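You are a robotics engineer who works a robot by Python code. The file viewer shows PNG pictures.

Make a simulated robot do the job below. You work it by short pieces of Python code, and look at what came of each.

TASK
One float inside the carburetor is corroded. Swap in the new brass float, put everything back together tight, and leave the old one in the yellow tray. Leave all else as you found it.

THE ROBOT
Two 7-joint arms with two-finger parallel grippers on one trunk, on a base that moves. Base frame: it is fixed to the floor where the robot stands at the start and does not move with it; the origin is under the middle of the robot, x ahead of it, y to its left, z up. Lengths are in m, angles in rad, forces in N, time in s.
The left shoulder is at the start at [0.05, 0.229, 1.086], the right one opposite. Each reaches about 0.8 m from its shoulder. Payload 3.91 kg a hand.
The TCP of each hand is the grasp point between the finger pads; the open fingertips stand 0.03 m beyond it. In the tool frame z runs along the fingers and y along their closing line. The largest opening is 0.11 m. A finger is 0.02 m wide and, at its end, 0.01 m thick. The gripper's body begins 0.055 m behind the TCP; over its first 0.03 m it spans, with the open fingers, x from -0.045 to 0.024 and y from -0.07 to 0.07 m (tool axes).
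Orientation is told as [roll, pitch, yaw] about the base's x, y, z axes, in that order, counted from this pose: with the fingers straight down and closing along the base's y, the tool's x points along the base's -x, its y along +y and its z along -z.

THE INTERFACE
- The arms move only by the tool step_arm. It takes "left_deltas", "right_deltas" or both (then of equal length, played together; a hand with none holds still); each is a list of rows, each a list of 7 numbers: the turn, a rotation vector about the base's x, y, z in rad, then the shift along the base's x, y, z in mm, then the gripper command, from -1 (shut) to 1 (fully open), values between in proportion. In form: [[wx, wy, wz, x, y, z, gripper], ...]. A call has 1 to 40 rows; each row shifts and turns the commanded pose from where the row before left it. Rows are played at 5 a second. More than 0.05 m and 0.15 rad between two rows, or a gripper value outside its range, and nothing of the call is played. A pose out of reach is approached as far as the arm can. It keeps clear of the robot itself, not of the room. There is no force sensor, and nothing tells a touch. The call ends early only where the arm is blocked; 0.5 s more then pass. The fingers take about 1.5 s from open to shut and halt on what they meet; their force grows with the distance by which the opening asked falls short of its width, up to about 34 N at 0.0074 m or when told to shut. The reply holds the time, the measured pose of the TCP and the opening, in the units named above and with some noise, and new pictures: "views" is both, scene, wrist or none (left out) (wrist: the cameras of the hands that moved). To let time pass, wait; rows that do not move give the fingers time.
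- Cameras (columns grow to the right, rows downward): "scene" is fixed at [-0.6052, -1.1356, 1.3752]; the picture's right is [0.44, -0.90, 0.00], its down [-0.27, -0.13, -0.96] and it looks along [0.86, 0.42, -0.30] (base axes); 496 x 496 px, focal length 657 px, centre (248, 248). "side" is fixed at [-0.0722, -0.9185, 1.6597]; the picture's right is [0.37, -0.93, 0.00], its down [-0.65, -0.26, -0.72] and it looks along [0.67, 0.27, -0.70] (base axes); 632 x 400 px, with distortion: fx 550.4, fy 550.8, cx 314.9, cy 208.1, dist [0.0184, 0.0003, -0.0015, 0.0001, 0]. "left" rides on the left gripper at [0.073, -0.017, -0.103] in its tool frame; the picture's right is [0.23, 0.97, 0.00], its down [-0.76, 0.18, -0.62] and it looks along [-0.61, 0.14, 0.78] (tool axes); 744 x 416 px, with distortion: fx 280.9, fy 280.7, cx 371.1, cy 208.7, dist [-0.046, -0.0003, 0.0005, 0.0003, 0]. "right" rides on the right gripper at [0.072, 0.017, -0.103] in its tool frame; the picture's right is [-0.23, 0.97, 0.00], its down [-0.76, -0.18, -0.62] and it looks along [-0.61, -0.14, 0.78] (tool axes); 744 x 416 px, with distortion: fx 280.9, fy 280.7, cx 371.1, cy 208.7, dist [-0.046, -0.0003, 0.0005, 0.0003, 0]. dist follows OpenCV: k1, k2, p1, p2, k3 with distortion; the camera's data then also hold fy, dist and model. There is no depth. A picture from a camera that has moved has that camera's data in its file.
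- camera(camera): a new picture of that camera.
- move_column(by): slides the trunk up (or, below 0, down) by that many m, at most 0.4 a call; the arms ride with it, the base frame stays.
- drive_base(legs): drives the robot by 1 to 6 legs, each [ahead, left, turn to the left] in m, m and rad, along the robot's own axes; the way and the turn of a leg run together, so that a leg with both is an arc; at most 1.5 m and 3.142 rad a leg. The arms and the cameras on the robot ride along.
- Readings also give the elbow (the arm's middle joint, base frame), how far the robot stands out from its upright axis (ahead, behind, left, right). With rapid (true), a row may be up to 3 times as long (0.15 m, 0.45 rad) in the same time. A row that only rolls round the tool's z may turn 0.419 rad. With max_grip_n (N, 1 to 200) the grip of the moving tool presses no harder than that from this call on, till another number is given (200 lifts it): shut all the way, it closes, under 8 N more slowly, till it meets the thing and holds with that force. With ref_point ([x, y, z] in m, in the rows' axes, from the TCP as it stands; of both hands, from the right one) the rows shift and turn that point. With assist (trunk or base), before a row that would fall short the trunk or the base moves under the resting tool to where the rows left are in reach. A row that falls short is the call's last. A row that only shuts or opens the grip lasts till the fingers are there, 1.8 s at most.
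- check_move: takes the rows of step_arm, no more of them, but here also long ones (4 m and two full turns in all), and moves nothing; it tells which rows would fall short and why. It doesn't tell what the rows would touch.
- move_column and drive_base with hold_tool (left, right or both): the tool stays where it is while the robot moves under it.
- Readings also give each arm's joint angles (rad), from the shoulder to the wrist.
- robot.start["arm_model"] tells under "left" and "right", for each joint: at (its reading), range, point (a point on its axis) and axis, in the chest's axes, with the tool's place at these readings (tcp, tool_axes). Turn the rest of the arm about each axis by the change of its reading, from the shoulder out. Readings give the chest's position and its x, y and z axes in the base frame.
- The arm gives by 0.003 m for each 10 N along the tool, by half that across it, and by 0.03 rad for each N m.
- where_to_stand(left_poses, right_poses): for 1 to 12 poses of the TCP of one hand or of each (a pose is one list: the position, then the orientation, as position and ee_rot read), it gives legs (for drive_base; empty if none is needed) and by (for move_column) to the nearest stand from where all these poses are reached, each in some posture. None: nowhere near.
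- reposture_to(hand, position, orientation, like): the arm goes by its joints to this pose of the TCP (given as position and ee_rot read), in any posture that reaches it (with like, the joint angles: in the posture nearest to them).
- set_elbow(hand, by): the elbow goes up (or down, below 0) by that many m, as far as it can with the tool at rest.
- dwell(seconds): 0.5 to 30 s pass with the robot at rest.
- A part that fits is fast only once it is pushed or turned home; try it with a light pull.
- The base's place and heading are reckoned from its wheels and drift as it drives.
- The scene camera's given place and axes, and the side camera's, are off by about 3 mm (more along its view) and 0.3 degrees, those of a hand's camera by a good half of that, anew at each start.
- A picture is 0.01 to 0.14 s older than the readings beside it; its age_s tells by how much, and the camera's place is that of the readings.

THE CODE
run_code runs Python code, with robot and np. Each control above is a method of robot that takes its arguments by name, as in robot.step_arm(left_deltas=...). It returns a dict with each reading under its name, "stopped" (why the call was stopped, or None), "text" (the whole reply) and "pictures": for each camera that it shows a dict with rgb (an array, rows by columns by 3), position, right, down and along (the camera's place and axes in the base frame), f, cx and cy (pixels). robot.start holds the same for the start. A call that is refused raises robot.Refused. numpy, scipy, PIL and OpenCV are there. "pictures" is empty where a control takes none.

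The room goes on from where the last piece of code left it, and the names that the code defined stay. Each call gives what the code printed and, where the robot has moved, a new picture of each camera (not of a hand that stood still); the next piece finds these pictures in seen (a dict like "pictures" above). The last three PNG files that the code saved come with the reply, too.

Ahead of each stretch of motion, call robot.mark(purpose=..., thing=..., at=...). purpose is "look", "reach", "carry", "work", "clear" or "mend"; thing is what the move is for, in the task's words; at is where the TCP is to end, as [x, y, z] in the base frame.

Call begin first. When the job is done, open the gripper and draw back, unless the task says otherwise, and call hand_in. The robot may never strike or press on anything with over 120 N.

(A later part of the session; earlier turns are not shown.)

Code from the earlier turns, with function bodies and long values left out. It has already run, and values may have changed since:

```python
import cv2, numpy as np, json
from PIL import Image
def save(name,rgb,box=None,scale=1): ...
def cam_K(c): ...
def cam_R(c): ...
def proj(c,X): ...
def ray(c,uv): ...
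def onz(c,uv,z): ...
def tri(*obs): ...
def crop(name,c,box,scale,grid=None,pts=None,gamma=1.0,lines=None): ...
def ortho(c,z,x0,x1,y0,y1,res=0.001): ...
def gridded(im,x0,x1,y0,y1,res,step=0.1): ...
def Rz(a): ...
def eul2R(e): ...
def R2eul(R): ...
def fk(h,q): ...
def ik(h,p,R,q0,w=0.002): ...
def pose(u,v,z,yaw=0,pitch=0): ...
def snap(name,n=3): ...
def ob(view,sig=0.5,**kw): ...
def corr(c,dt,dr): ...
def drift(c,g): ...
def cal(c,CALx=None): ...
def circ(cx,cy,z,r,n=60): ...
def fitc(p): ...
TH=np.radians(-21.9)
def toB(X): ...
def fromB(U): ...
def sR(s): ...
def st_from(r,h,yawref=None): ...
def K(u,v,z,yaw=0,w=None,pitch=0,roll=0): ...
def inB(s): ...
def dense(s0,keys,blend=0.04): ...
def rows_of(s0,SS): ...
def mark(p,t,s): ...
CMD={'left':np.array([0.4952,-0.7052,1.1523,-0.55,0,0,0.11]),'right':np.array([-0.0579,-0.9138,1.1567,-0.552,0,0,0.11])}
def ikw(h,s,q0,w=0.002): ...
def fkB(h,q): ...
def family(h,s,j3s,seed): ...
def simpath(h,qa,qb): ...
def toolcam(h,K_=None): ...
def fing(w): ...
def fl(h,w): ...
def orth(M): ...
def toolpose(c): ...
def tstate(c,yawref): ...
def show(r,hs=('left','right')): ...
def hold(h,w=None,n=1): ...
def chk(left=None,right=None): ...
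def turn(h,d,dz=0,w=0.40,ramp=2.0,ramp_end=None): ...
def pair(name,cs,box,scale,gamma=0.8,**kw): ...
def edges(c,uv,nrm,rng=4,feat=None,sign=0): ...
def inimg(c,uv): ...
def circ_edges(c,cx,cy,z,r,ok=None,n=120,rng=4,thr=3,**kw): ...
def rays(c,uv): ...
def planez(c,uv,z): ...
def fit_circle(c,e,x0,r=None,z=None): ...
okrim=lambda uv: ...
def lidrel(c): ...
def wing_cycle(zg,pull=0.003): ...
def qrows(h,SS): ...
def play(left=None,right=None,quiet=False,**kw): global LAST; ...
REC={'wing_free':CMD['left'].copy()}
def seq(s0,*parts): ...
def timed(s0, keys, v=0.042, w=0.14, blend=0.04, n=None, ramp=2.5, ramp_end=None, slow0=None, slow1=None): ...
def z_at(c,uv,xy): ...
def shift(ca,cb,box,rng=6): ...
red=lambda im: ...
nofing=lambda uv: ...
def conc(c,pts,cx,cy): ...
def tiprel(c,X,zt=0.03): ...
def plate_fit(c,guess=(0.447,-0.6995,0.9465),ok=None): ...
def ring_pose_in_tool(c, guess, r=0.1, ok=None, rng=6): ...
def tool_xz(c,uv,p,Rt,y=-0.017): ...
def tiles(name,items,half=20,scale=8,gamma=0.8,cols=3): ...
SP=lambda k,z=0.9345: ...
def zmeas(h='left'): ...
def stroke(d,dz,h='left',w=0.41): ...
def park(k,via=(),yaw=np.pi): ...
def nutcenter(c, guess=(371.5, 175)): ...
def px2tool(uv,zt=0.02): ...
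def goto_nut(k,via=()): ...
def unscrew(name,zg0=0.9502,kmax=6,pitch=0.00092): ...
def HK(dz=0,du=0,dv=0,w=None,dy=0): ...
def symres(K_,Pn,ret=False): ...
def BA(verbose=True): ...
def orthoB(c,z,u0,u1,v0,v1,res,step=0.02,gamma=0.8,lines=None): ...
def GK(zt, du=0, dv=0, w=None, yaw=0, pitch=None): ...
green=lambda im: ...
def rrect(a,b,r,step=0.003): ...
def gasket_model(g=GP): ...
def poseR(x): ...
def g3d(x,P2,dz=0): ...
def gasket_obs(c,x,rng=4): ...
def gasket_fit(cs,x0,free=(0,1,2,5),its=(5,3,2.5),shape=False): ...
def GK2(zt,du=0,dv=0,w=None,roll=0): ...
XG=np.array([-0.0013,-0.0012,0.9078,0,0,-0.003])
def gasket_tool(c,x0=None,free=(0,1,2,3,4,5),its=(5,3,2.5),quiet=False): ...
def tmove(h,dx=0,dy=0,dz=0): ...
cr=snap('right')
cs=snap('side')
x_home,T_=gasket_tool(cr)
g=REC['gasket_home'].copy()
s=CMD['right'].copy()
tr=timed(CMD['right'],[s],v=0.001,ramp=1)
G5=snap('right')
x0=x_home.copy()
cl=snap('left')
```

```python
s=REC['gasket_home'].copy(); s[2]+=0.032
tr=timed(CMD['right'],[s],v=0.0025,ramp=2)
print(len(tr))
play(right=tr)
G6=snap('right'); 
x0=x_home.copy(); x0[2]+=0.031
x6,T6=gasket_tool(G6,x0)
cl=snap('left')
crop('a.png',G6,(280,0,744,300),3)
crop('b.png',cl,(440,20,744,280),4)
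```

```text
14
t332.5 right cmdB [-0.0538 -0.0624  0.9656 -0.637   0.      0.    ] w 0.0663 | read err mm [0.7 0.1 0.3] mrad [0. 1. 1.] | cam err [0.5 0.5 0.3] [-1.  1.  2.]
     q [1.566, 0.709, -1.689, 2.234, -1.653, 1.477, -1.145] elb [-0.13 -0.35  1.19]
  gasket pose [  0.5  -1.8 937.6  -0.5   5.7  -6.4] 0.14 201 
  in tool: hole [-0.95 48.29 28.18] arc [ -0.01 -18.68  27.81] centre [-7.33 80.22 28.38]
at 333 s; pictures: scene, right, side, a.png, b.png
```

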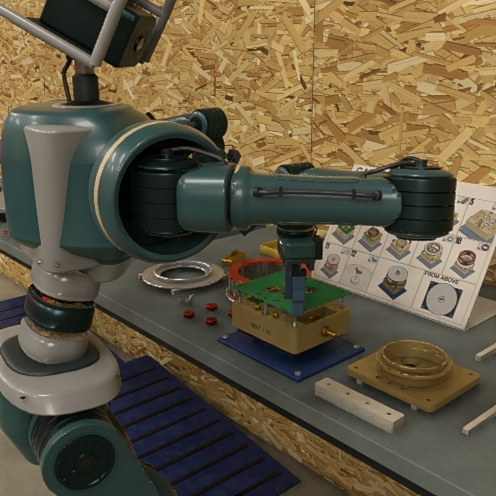

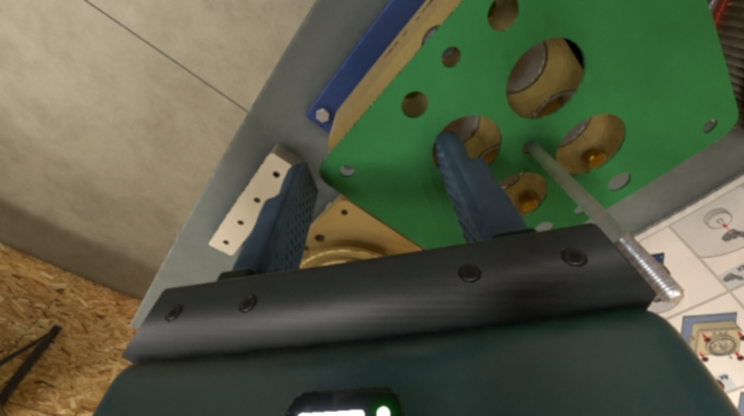

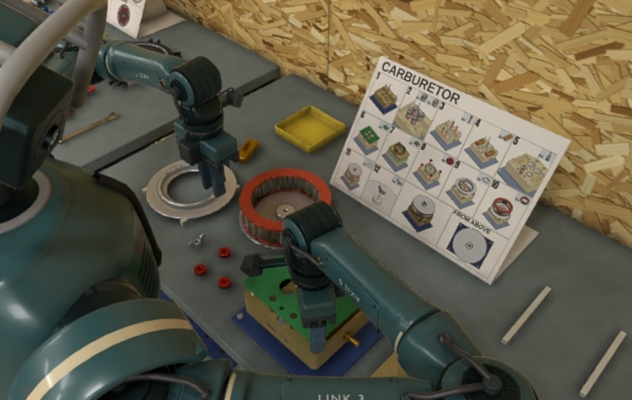

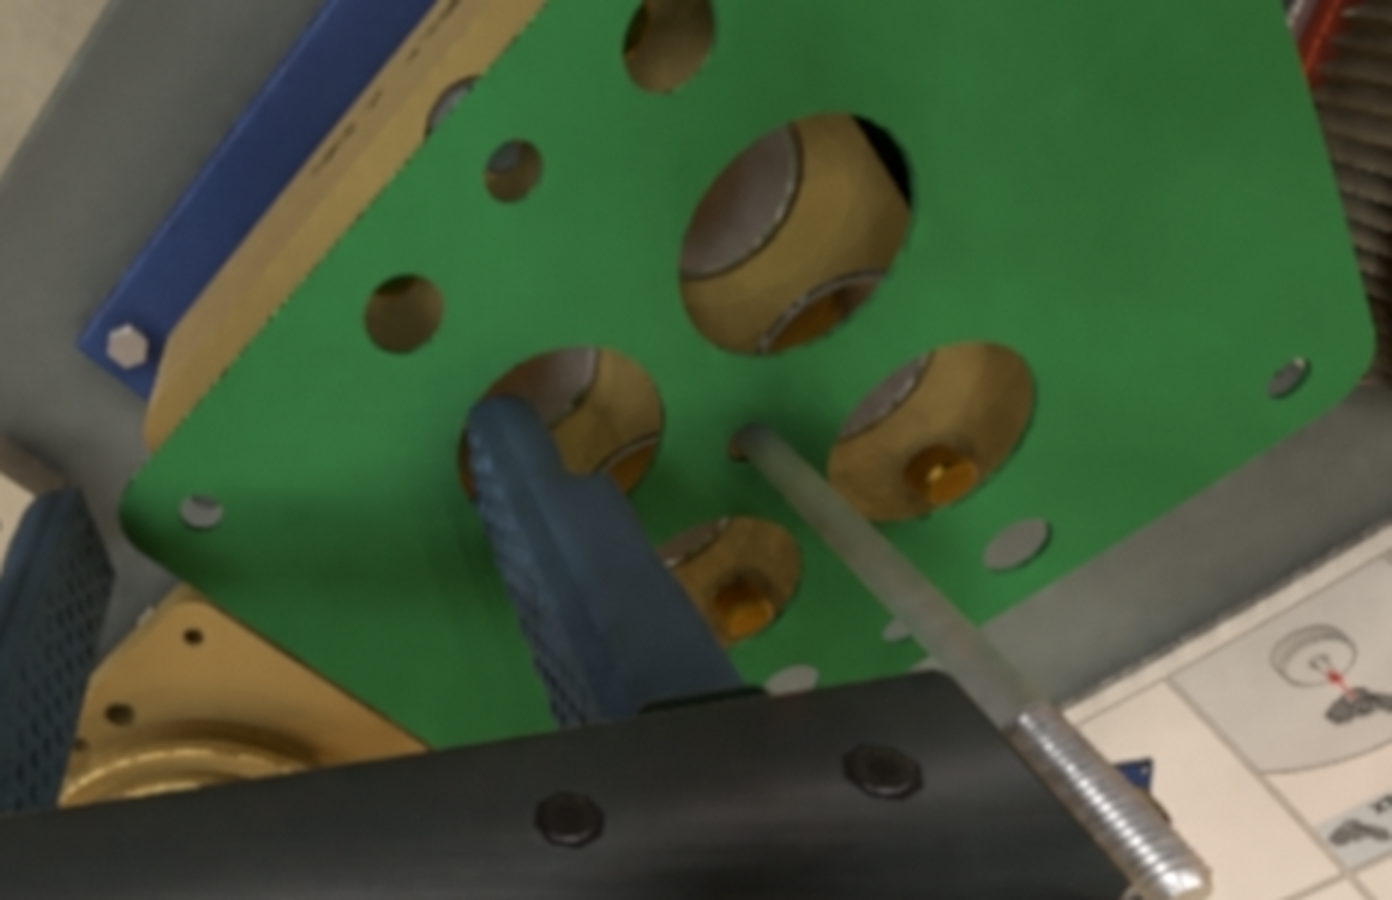

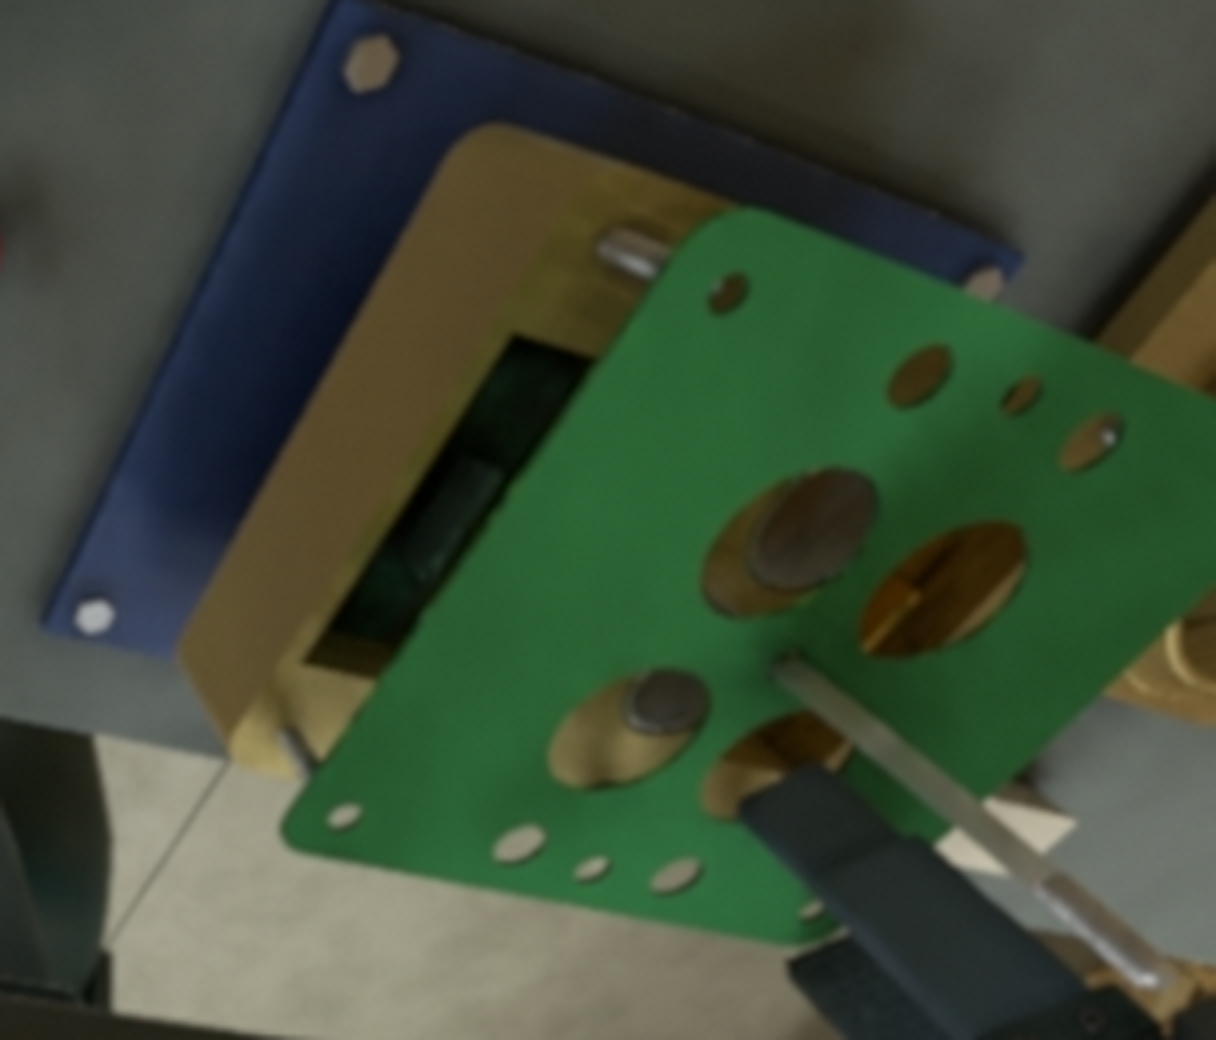

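```python
def multi(name,cs,box,scale,gamma=1.0,cols=None):
    ims=[]
    for c in cs:
        rgb=c['rgb'] if isinstance(c,dict) else c
        rgb=(255*(rgb/255.)**gamma).astype(np.uint8)
        im=Image.fromarray(rgb).crop(box); ims.append(im.resize((int(im.width*scale),int(im.height*scale)),Image.BICUBIC))
    cols=cols or len(ims); rows=-(-len(ims)//cols)
    W=Image.new('RGB',(cols*(ims[0].width+4),rows*(ims[0].height+4)),'white')
    for i,im in enumerate(ims): W.paste(im,((i%cols)*(im.width+4),(i//cols)*(im.height+4)))
    W.save(name)
G6b=snap('right',6)
multi('a.png',[cr,G5,G6b],(512,135,552,170),12,0.7)
multi('b.png',[cr,G5,G6b],(310,140,370,200),8,0.7)
multi('c.png',[cr,G5,G6b],(425,105,505,175),6,0.7)
gasket_tool(G6b,x6)
```

```text
  gasket pose [  0.5  -1.8 937.6  -0.6   5.5  -6.3] 0.14 201 
  in tool: hole [-0.96 48.3  28.18] arc [ -0.03 -18.68  27.82] centre [-7.34 80.22 28.39]
at 333 s; pictures: a.png, b.png, c.png
```

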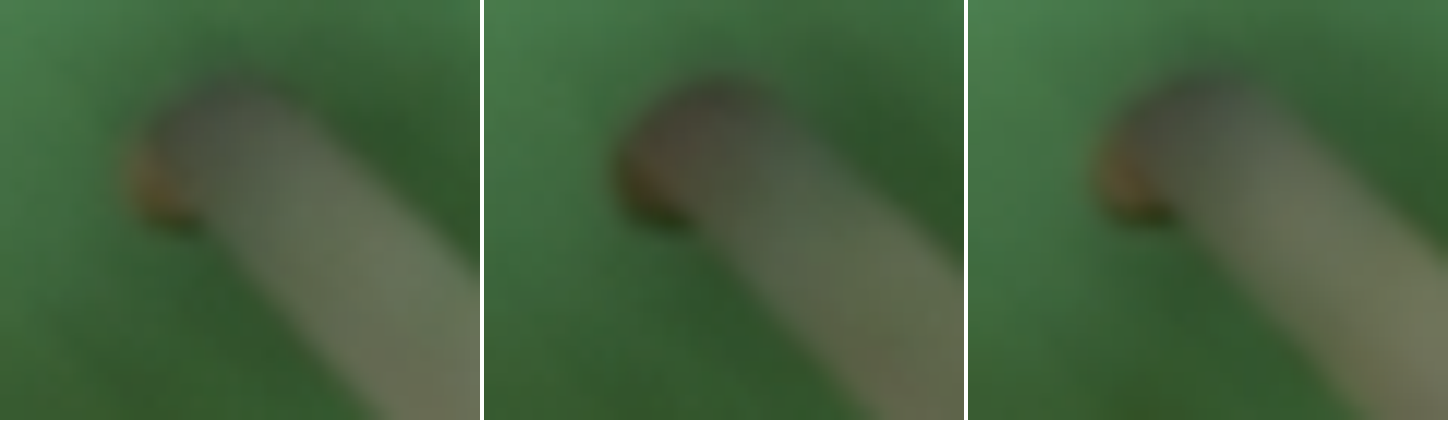

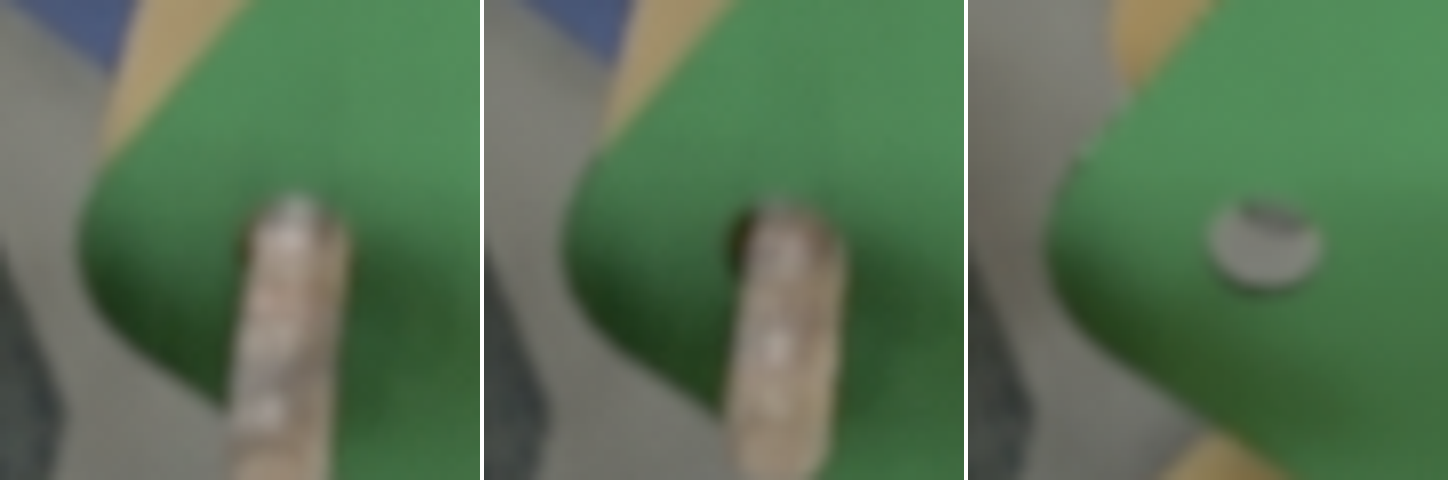

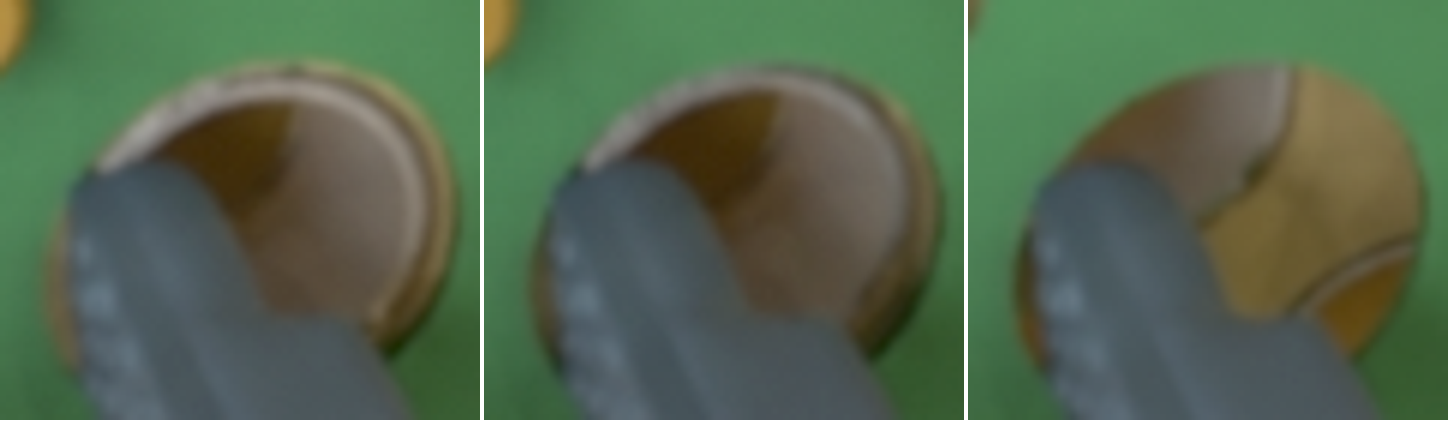

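```python
cl=snap('left',8)
crop('a.png',cl,(620,168,660,208),20,5,gamma=0.7)
crop('b.png',G6b,(512,130,552,170),20,5,gamma=0.7)
xl,res,n,_=gasket_fit([cal(cl)],x6,free=(0,1,2,3,4,5)); print((xl*1000).round(1),res,n)
print(toB(cl['position']),toB(G6b['position']))
```

```text
[ -1.6  -0.9 937.   -0.    8.9  -6.6] 0.19 238
[0.072  0.2533 1.1325] [-0.1015 -0.0054  1.0686]
at 333 s; pictures: a.png, b.png
```

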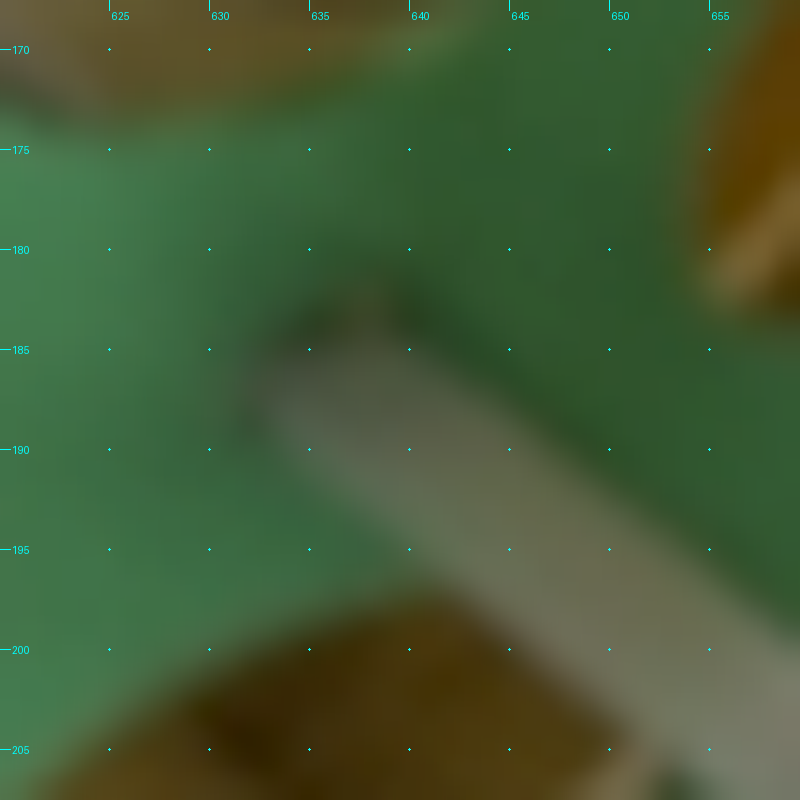

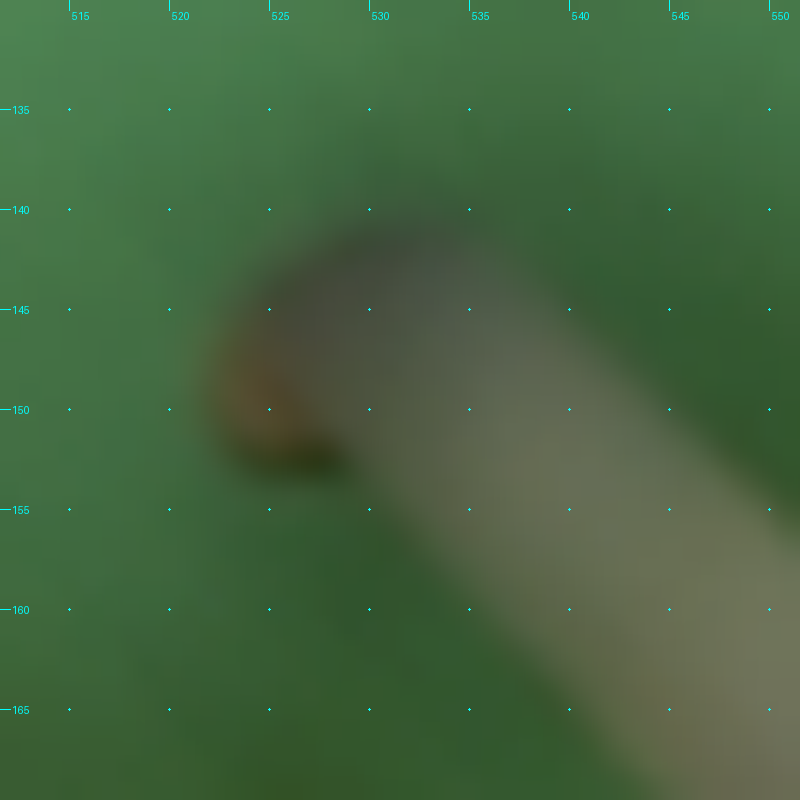

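```python
GL=[(0,0,0),(0,0,0.032)]
def GK(du,dv,dz,w=None):
    s=REC['gasket_home'].copy(); s[:3]+=Rz(TH)@np.array([du,dv,dz])
    if w is not None: s[6]=w
    return s
tr=timed(CMD['right'],[GK(-0.0002,0.0009,0.036),GK(-0.0002,0.0009,0.085)],v=0.005,ramp=2,blend=0.002)
print(len(tr))
play(right=tr)
G7=snap('right',6); 
x0=x6.copy(); x0[2]+=0.053
x7,T7=gasket_tool(G7,x0)
cl=snap('left',6)
multi('a.png',[G6b,G7],(512,130,552,170),16,0.7)
p=proj(cal(cl),g3d(x7,np.zeros((1,2)))); print(p)
crop('b.png',cl,(int(p[0])-20,int(p[1])-20,int(p[0])+20,int(p[1])+20),20,5,gamma=0.7)
crop('c.png',cl,(440,20,744,280),4)
```

```text
13
t335.5 right cmdB [-0.054  -0.0615  1.0186 -0.637   0.      0.    ] w 0.0663 | read err mm [0.8 0.1 0.5] mrad [0. 1. 1.] | cam err [-1.5  0.6  0.1] [-1.  1.  2.]
     q [1.691, 0.712, -1.613, 2.239, -1.478, 1.541, -1.15] elb [-0.14 -0.35  1.21]
  gasket pose [ -1.6  -0.8 990.3   0.3   7.4  -8.8] 0.14 207 
  in tool: hole [-0.99 48.34 28.34] arc [  0.08 -18.63  27.94] centre [-7.44 80.25 28.58]
[685.8849 226.6358]
at 336 s; pictures: scene, right, side, a.png, b.png, c.png
```

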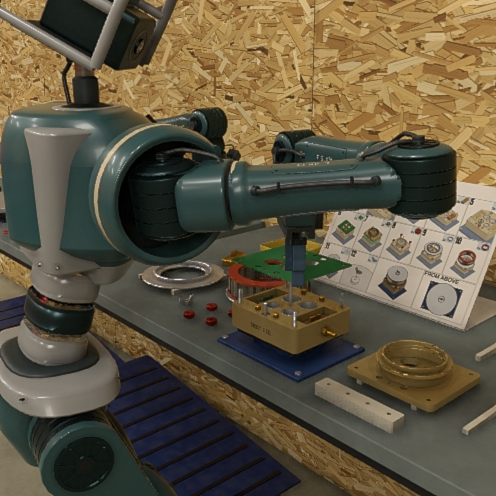

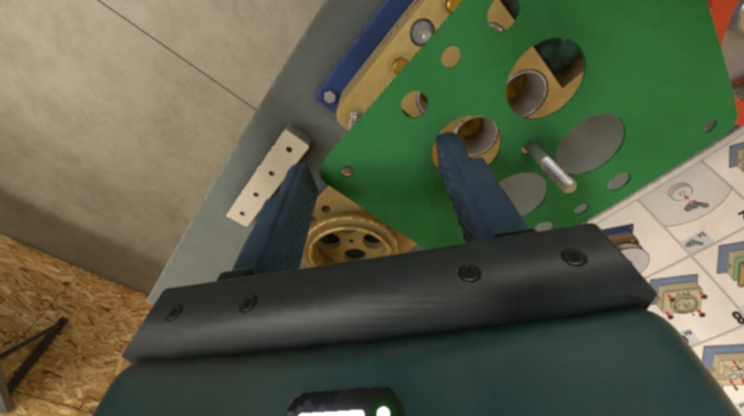

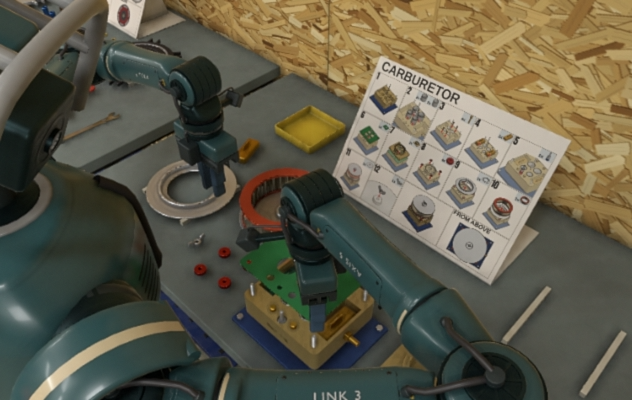

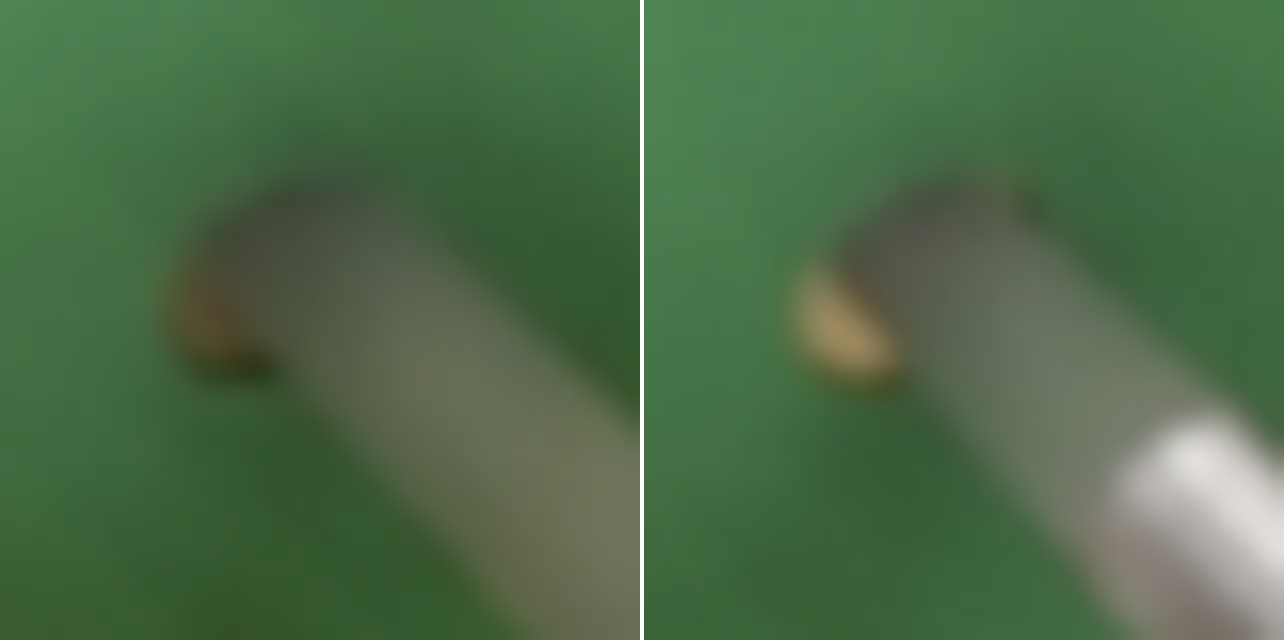

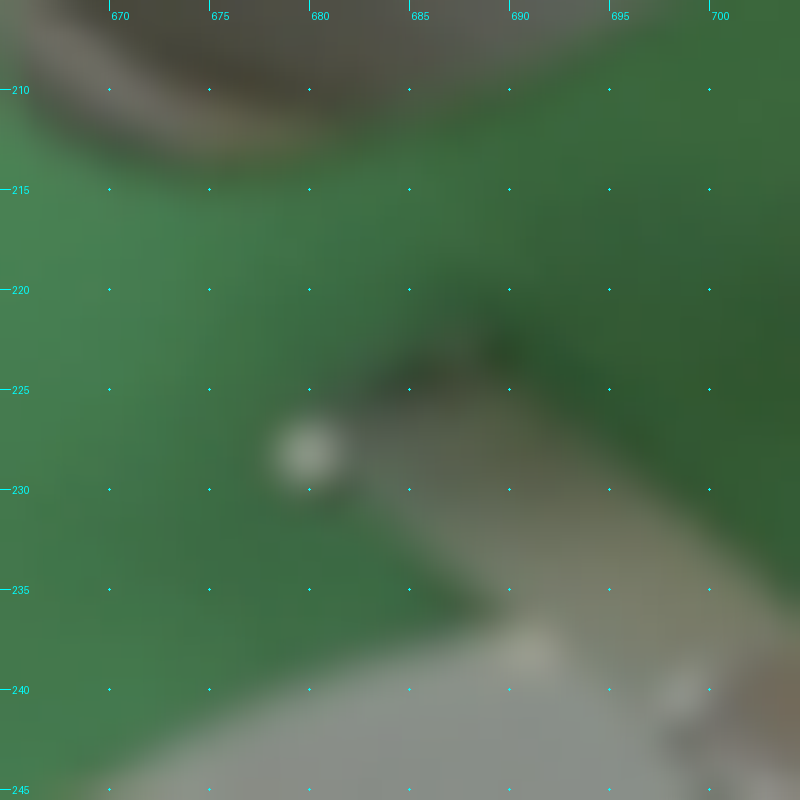

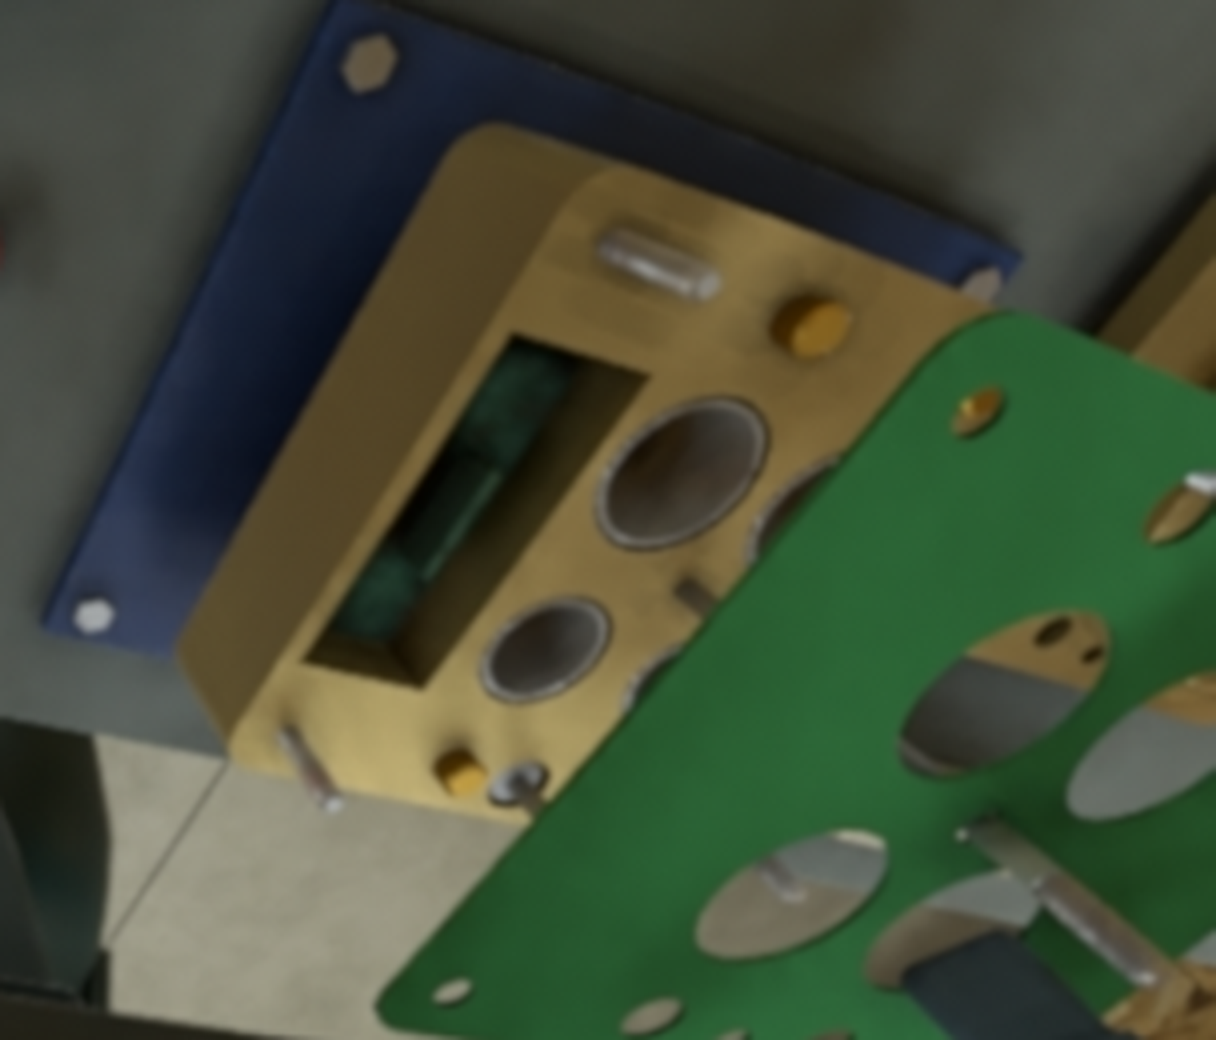

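```python
tr=timed(CMD['right'],[GK(-0.0001,0.0014,0.09),GK(-0.0001,0.0014,0.129)],v=0.005,ramp=1.5,blend=0.002)
print(len(tr))
play(right=tr)
G8=snap('right',6); 
x0=x7.copy(); x0[2]+=0.044
x8,T8=gasket_tool(G8,x0)
REC['gasket_above']=CMD['right'].copy()
cl=snap('left',6); CL8=cl
multi('a.png',[G7,G8],(505,125,555,175),14,0.7)
crop('c.png',cl,(440,20,744,280),4)
```

```text
11
t338.1 right cmdB [-0.0539 -0.061   1.0626 -0.637   0.      0.    ] w 0.0663 | read err mm [ 1.   0.2 -0.1] mrad [0. 1. 1.] | cam err [-0.   1.5  0.2] [-1.  1.  1.]
     q [1.766, 0.705, -1.531, 2.213, -1.353, 1.614, -1.159] elb [-0.14 -0.35  1.23]
  gasket pose [  -0.1    0.5 1034.3    0.3   10.4   -7.9] 0.19 213 
  in tool: hole [-1.01 48.33 28.28] arc [  0.04 -18.64  27.83] centre [-7.45 80.25 28.55]
at 338 s; pictures: scene, right, side, a.png, c.png
```

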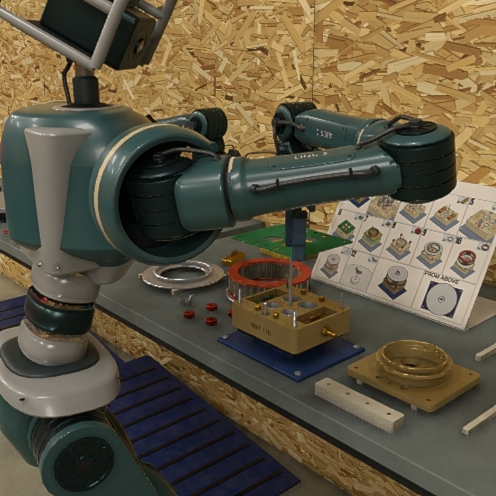

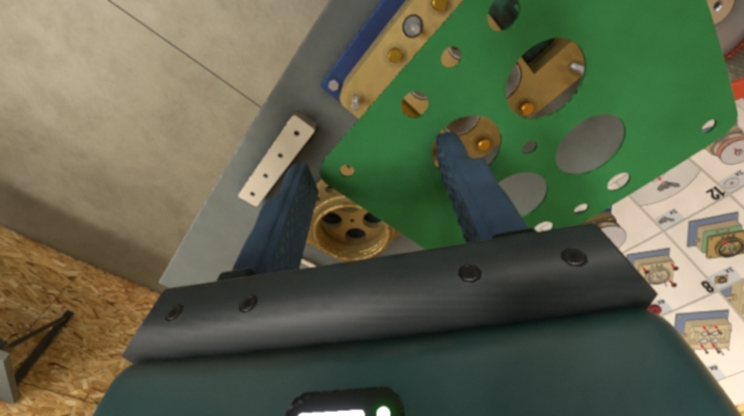

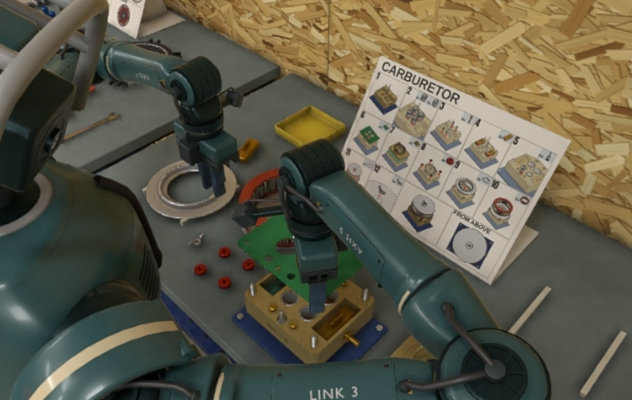

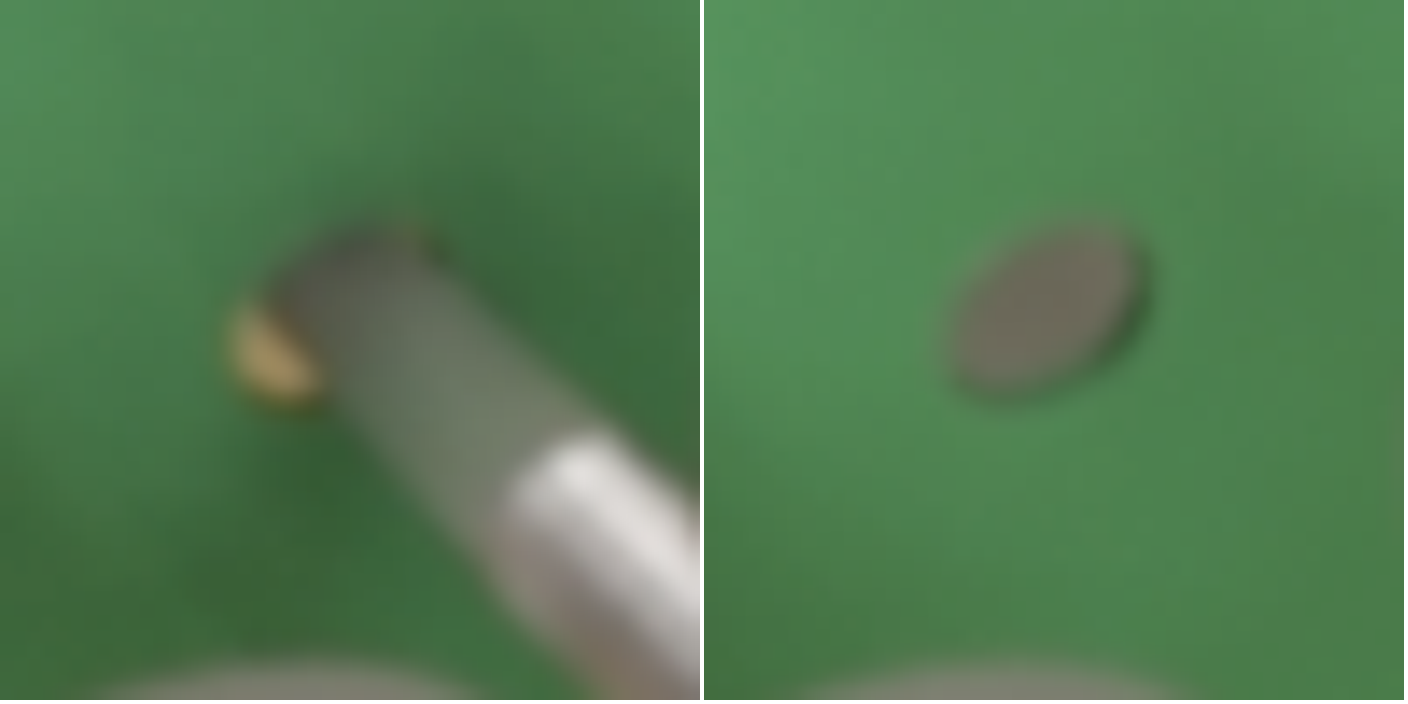

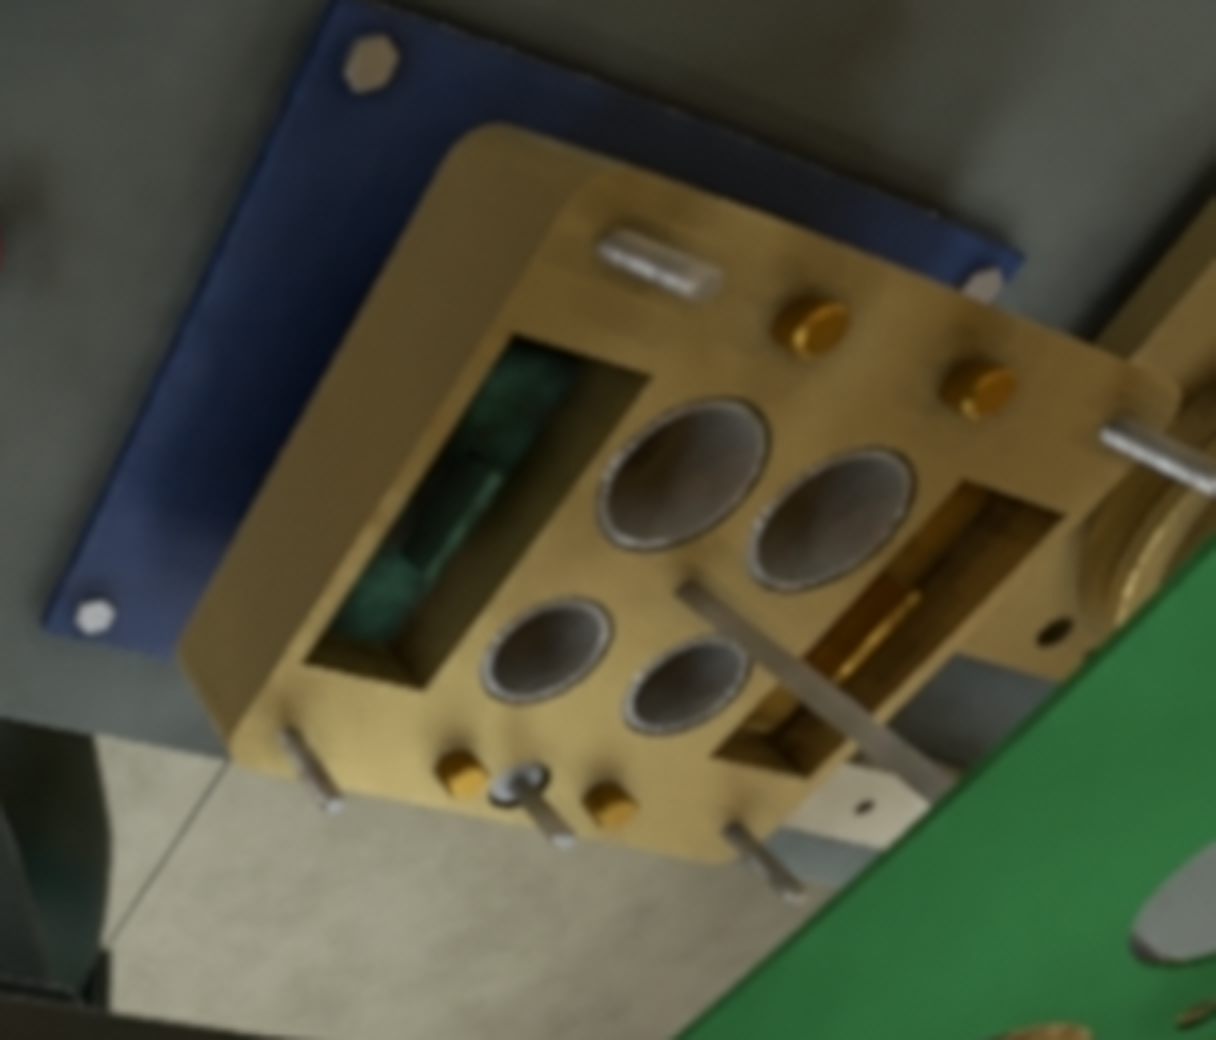

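```python
cs=snap('side',8); cl=snap('left',8); csn=snap('scene',8)
orthoB(cal(cl),0.906,-0.09,0.09,-0.1,0.11,0.0002,0.01,0.6).save('a.png')
crop('b.png',cs,(230,255,400,375),8,10,gamma=0.7)
crop('c.png',cs,(215,95,365,185),9,10,gamma=0.8)
CS8=cs;CL8=cl;CSN8=csn
```

```text
at 338 s; pictures: a.png, b.png, c.png
```

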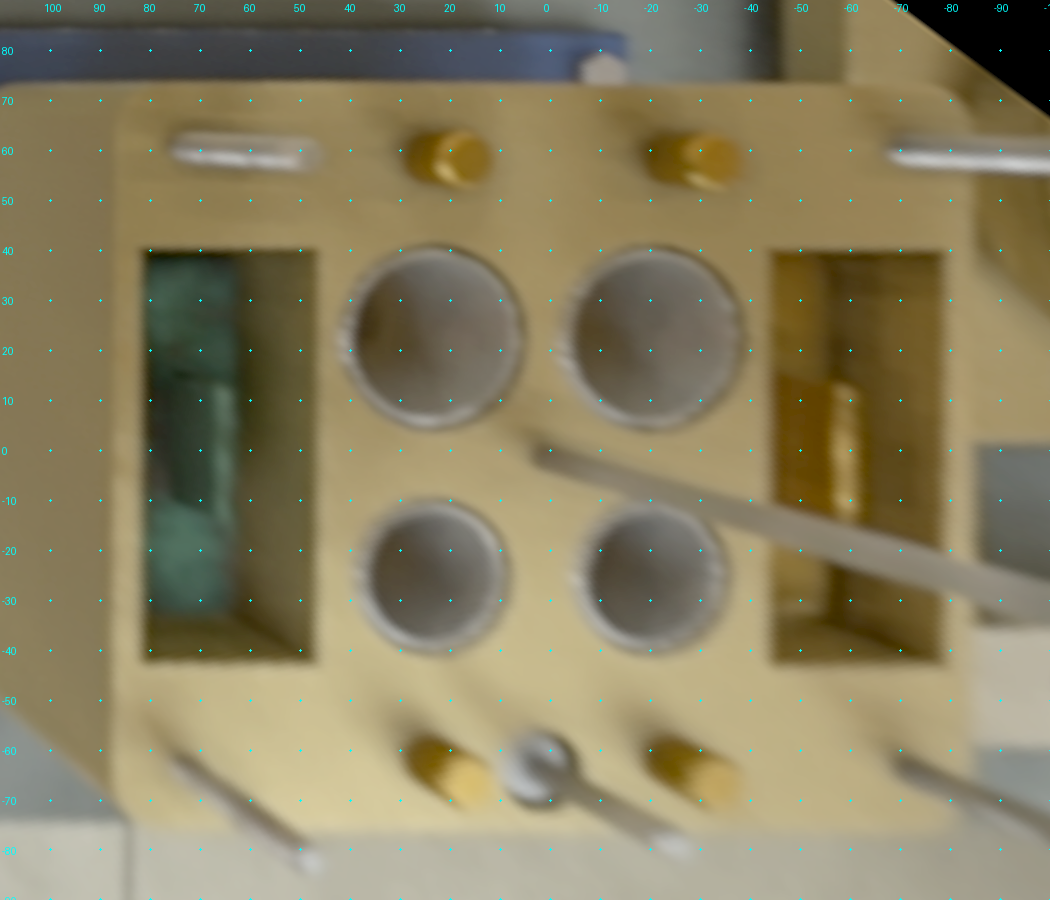

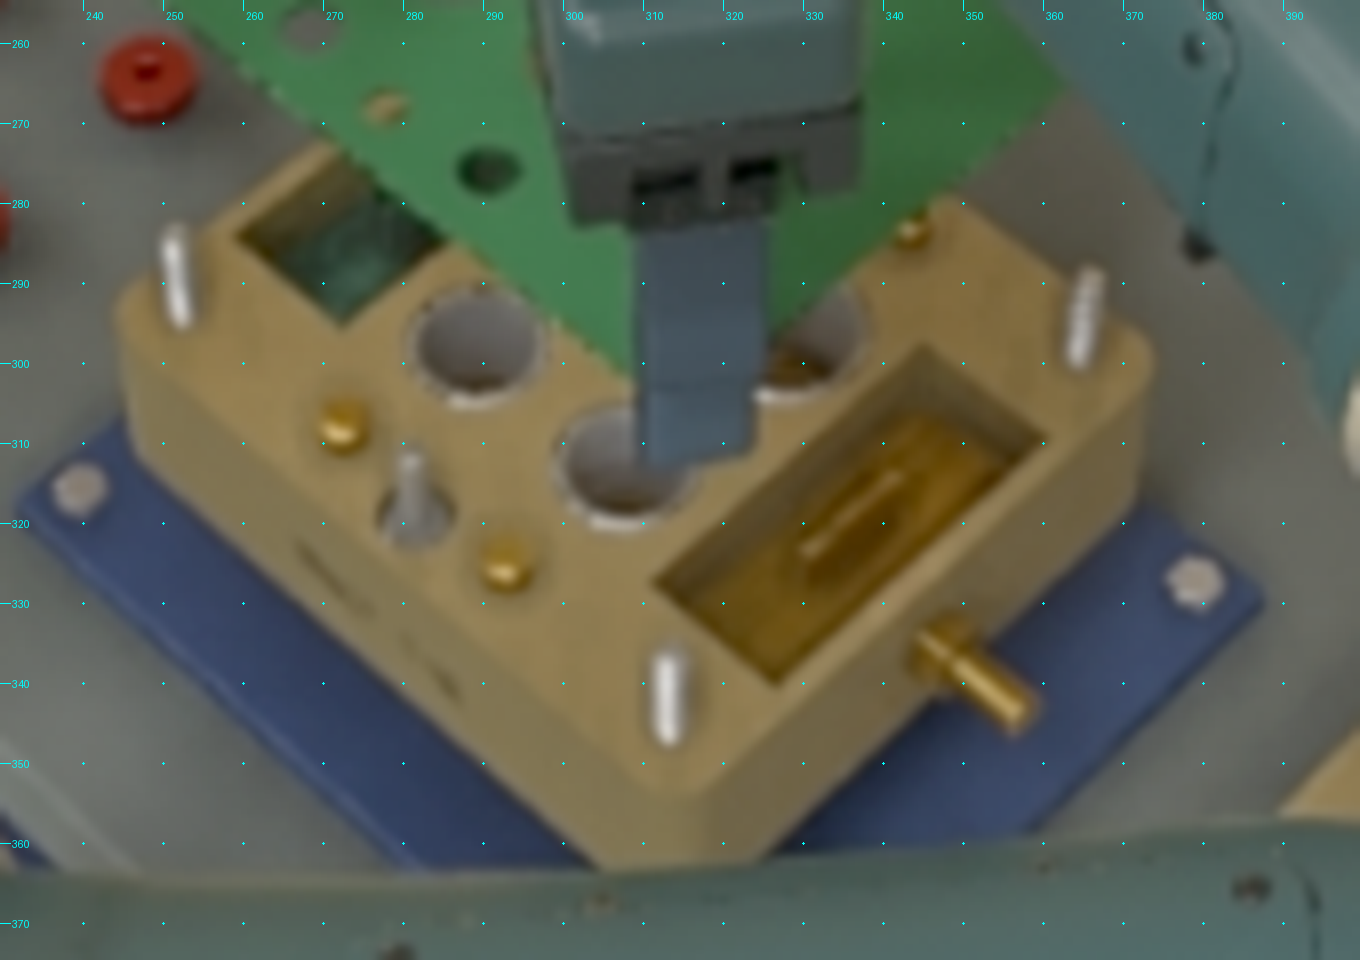

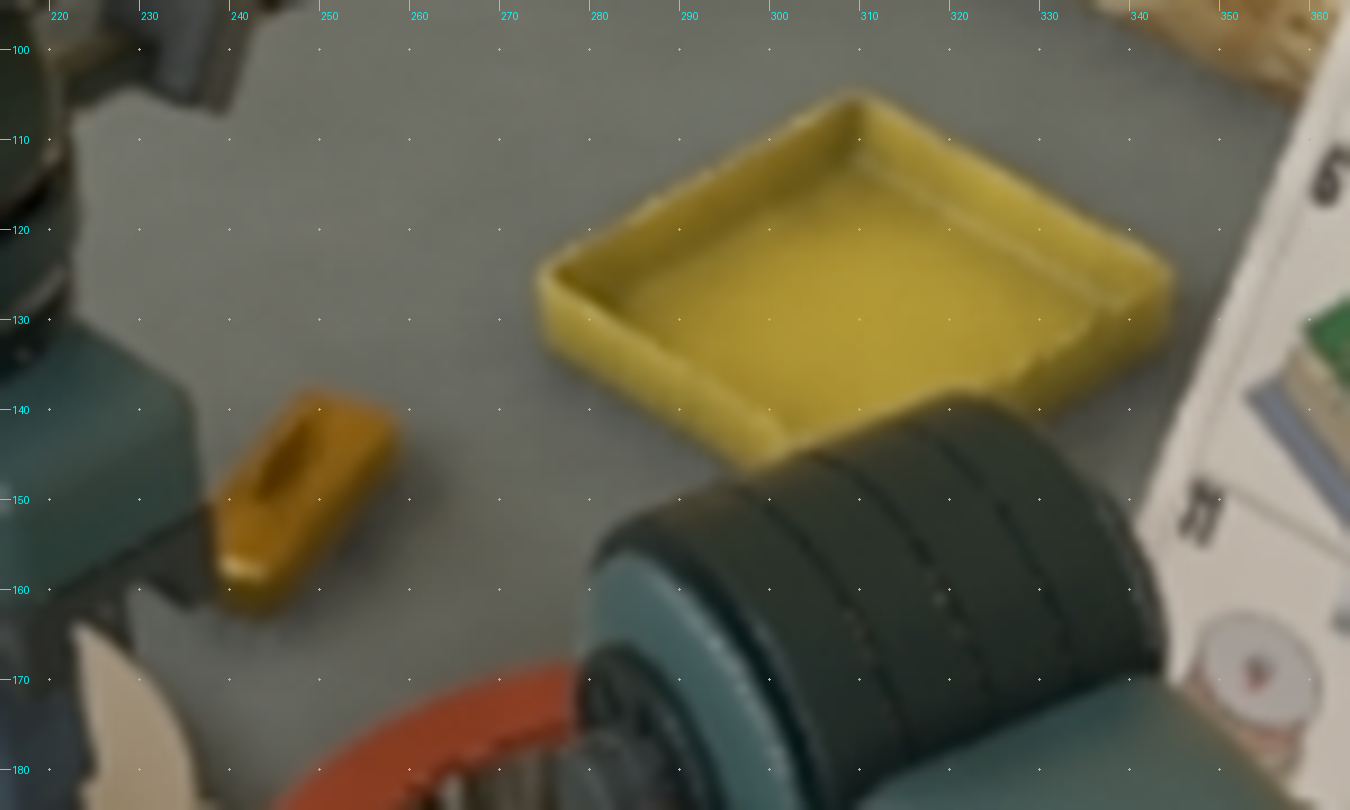

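```python
print(Rz(-TH)@sR(K(0,0,1,np.pi,0.01,np.radians(-30))))
GASIDE=[GK(0.002,-0.012,0.135),GK(0.03,-0.20,0.135)]
tr=timed(CMD['right'],GASIDE,v=0.022,ramp=3.5,blend=0.01)
print(len(tr),chk(right=tr))
mark('carry','gasket',tr[-1])
play(right=tr)
G9=snap('right',6); 
x0=x8.copy(); x0[:3]+=[0.03,-0.2014,0.006]
x9,T9=gasket_tool(G9,x0)
cs=snap('side',8); CS9=cs
crop('b.png',cs,(230,235,400,375),7,10,gamma=0.7)
```

```text
[[ 0.866 -0.     0.5  ]
 [-0.    -1.    -0.   ]
 [ 0.5    0.    -0.866]]
13 True
t341.0 right cmdB [-0.0238 -0.2624  1.0686 -0.637   0.      0.    ] w 0.0659 | read err mm [ 1.4 -0.2  0.1] mrad [ 1. -1.  1.] | cam err [-0.2  0.6 -0.5] [0. 0. 3.]
     q [1.724, 1.21, -1.511, 2.007, -1.433, 1.73, -1.864] elb [-0.27 -0.43  1.21]
  gasket pose [  29.8 -201.7 1039.7    3.9    8.9   -5.9] 0.18 213 
  in tool: hole [-1.08 48.32 28.44] arc [ -0.09 -18.66  28.08] centre [-7.48 80.24 28.67]
at 341 s; pictures: scene, right, side, b.png
```

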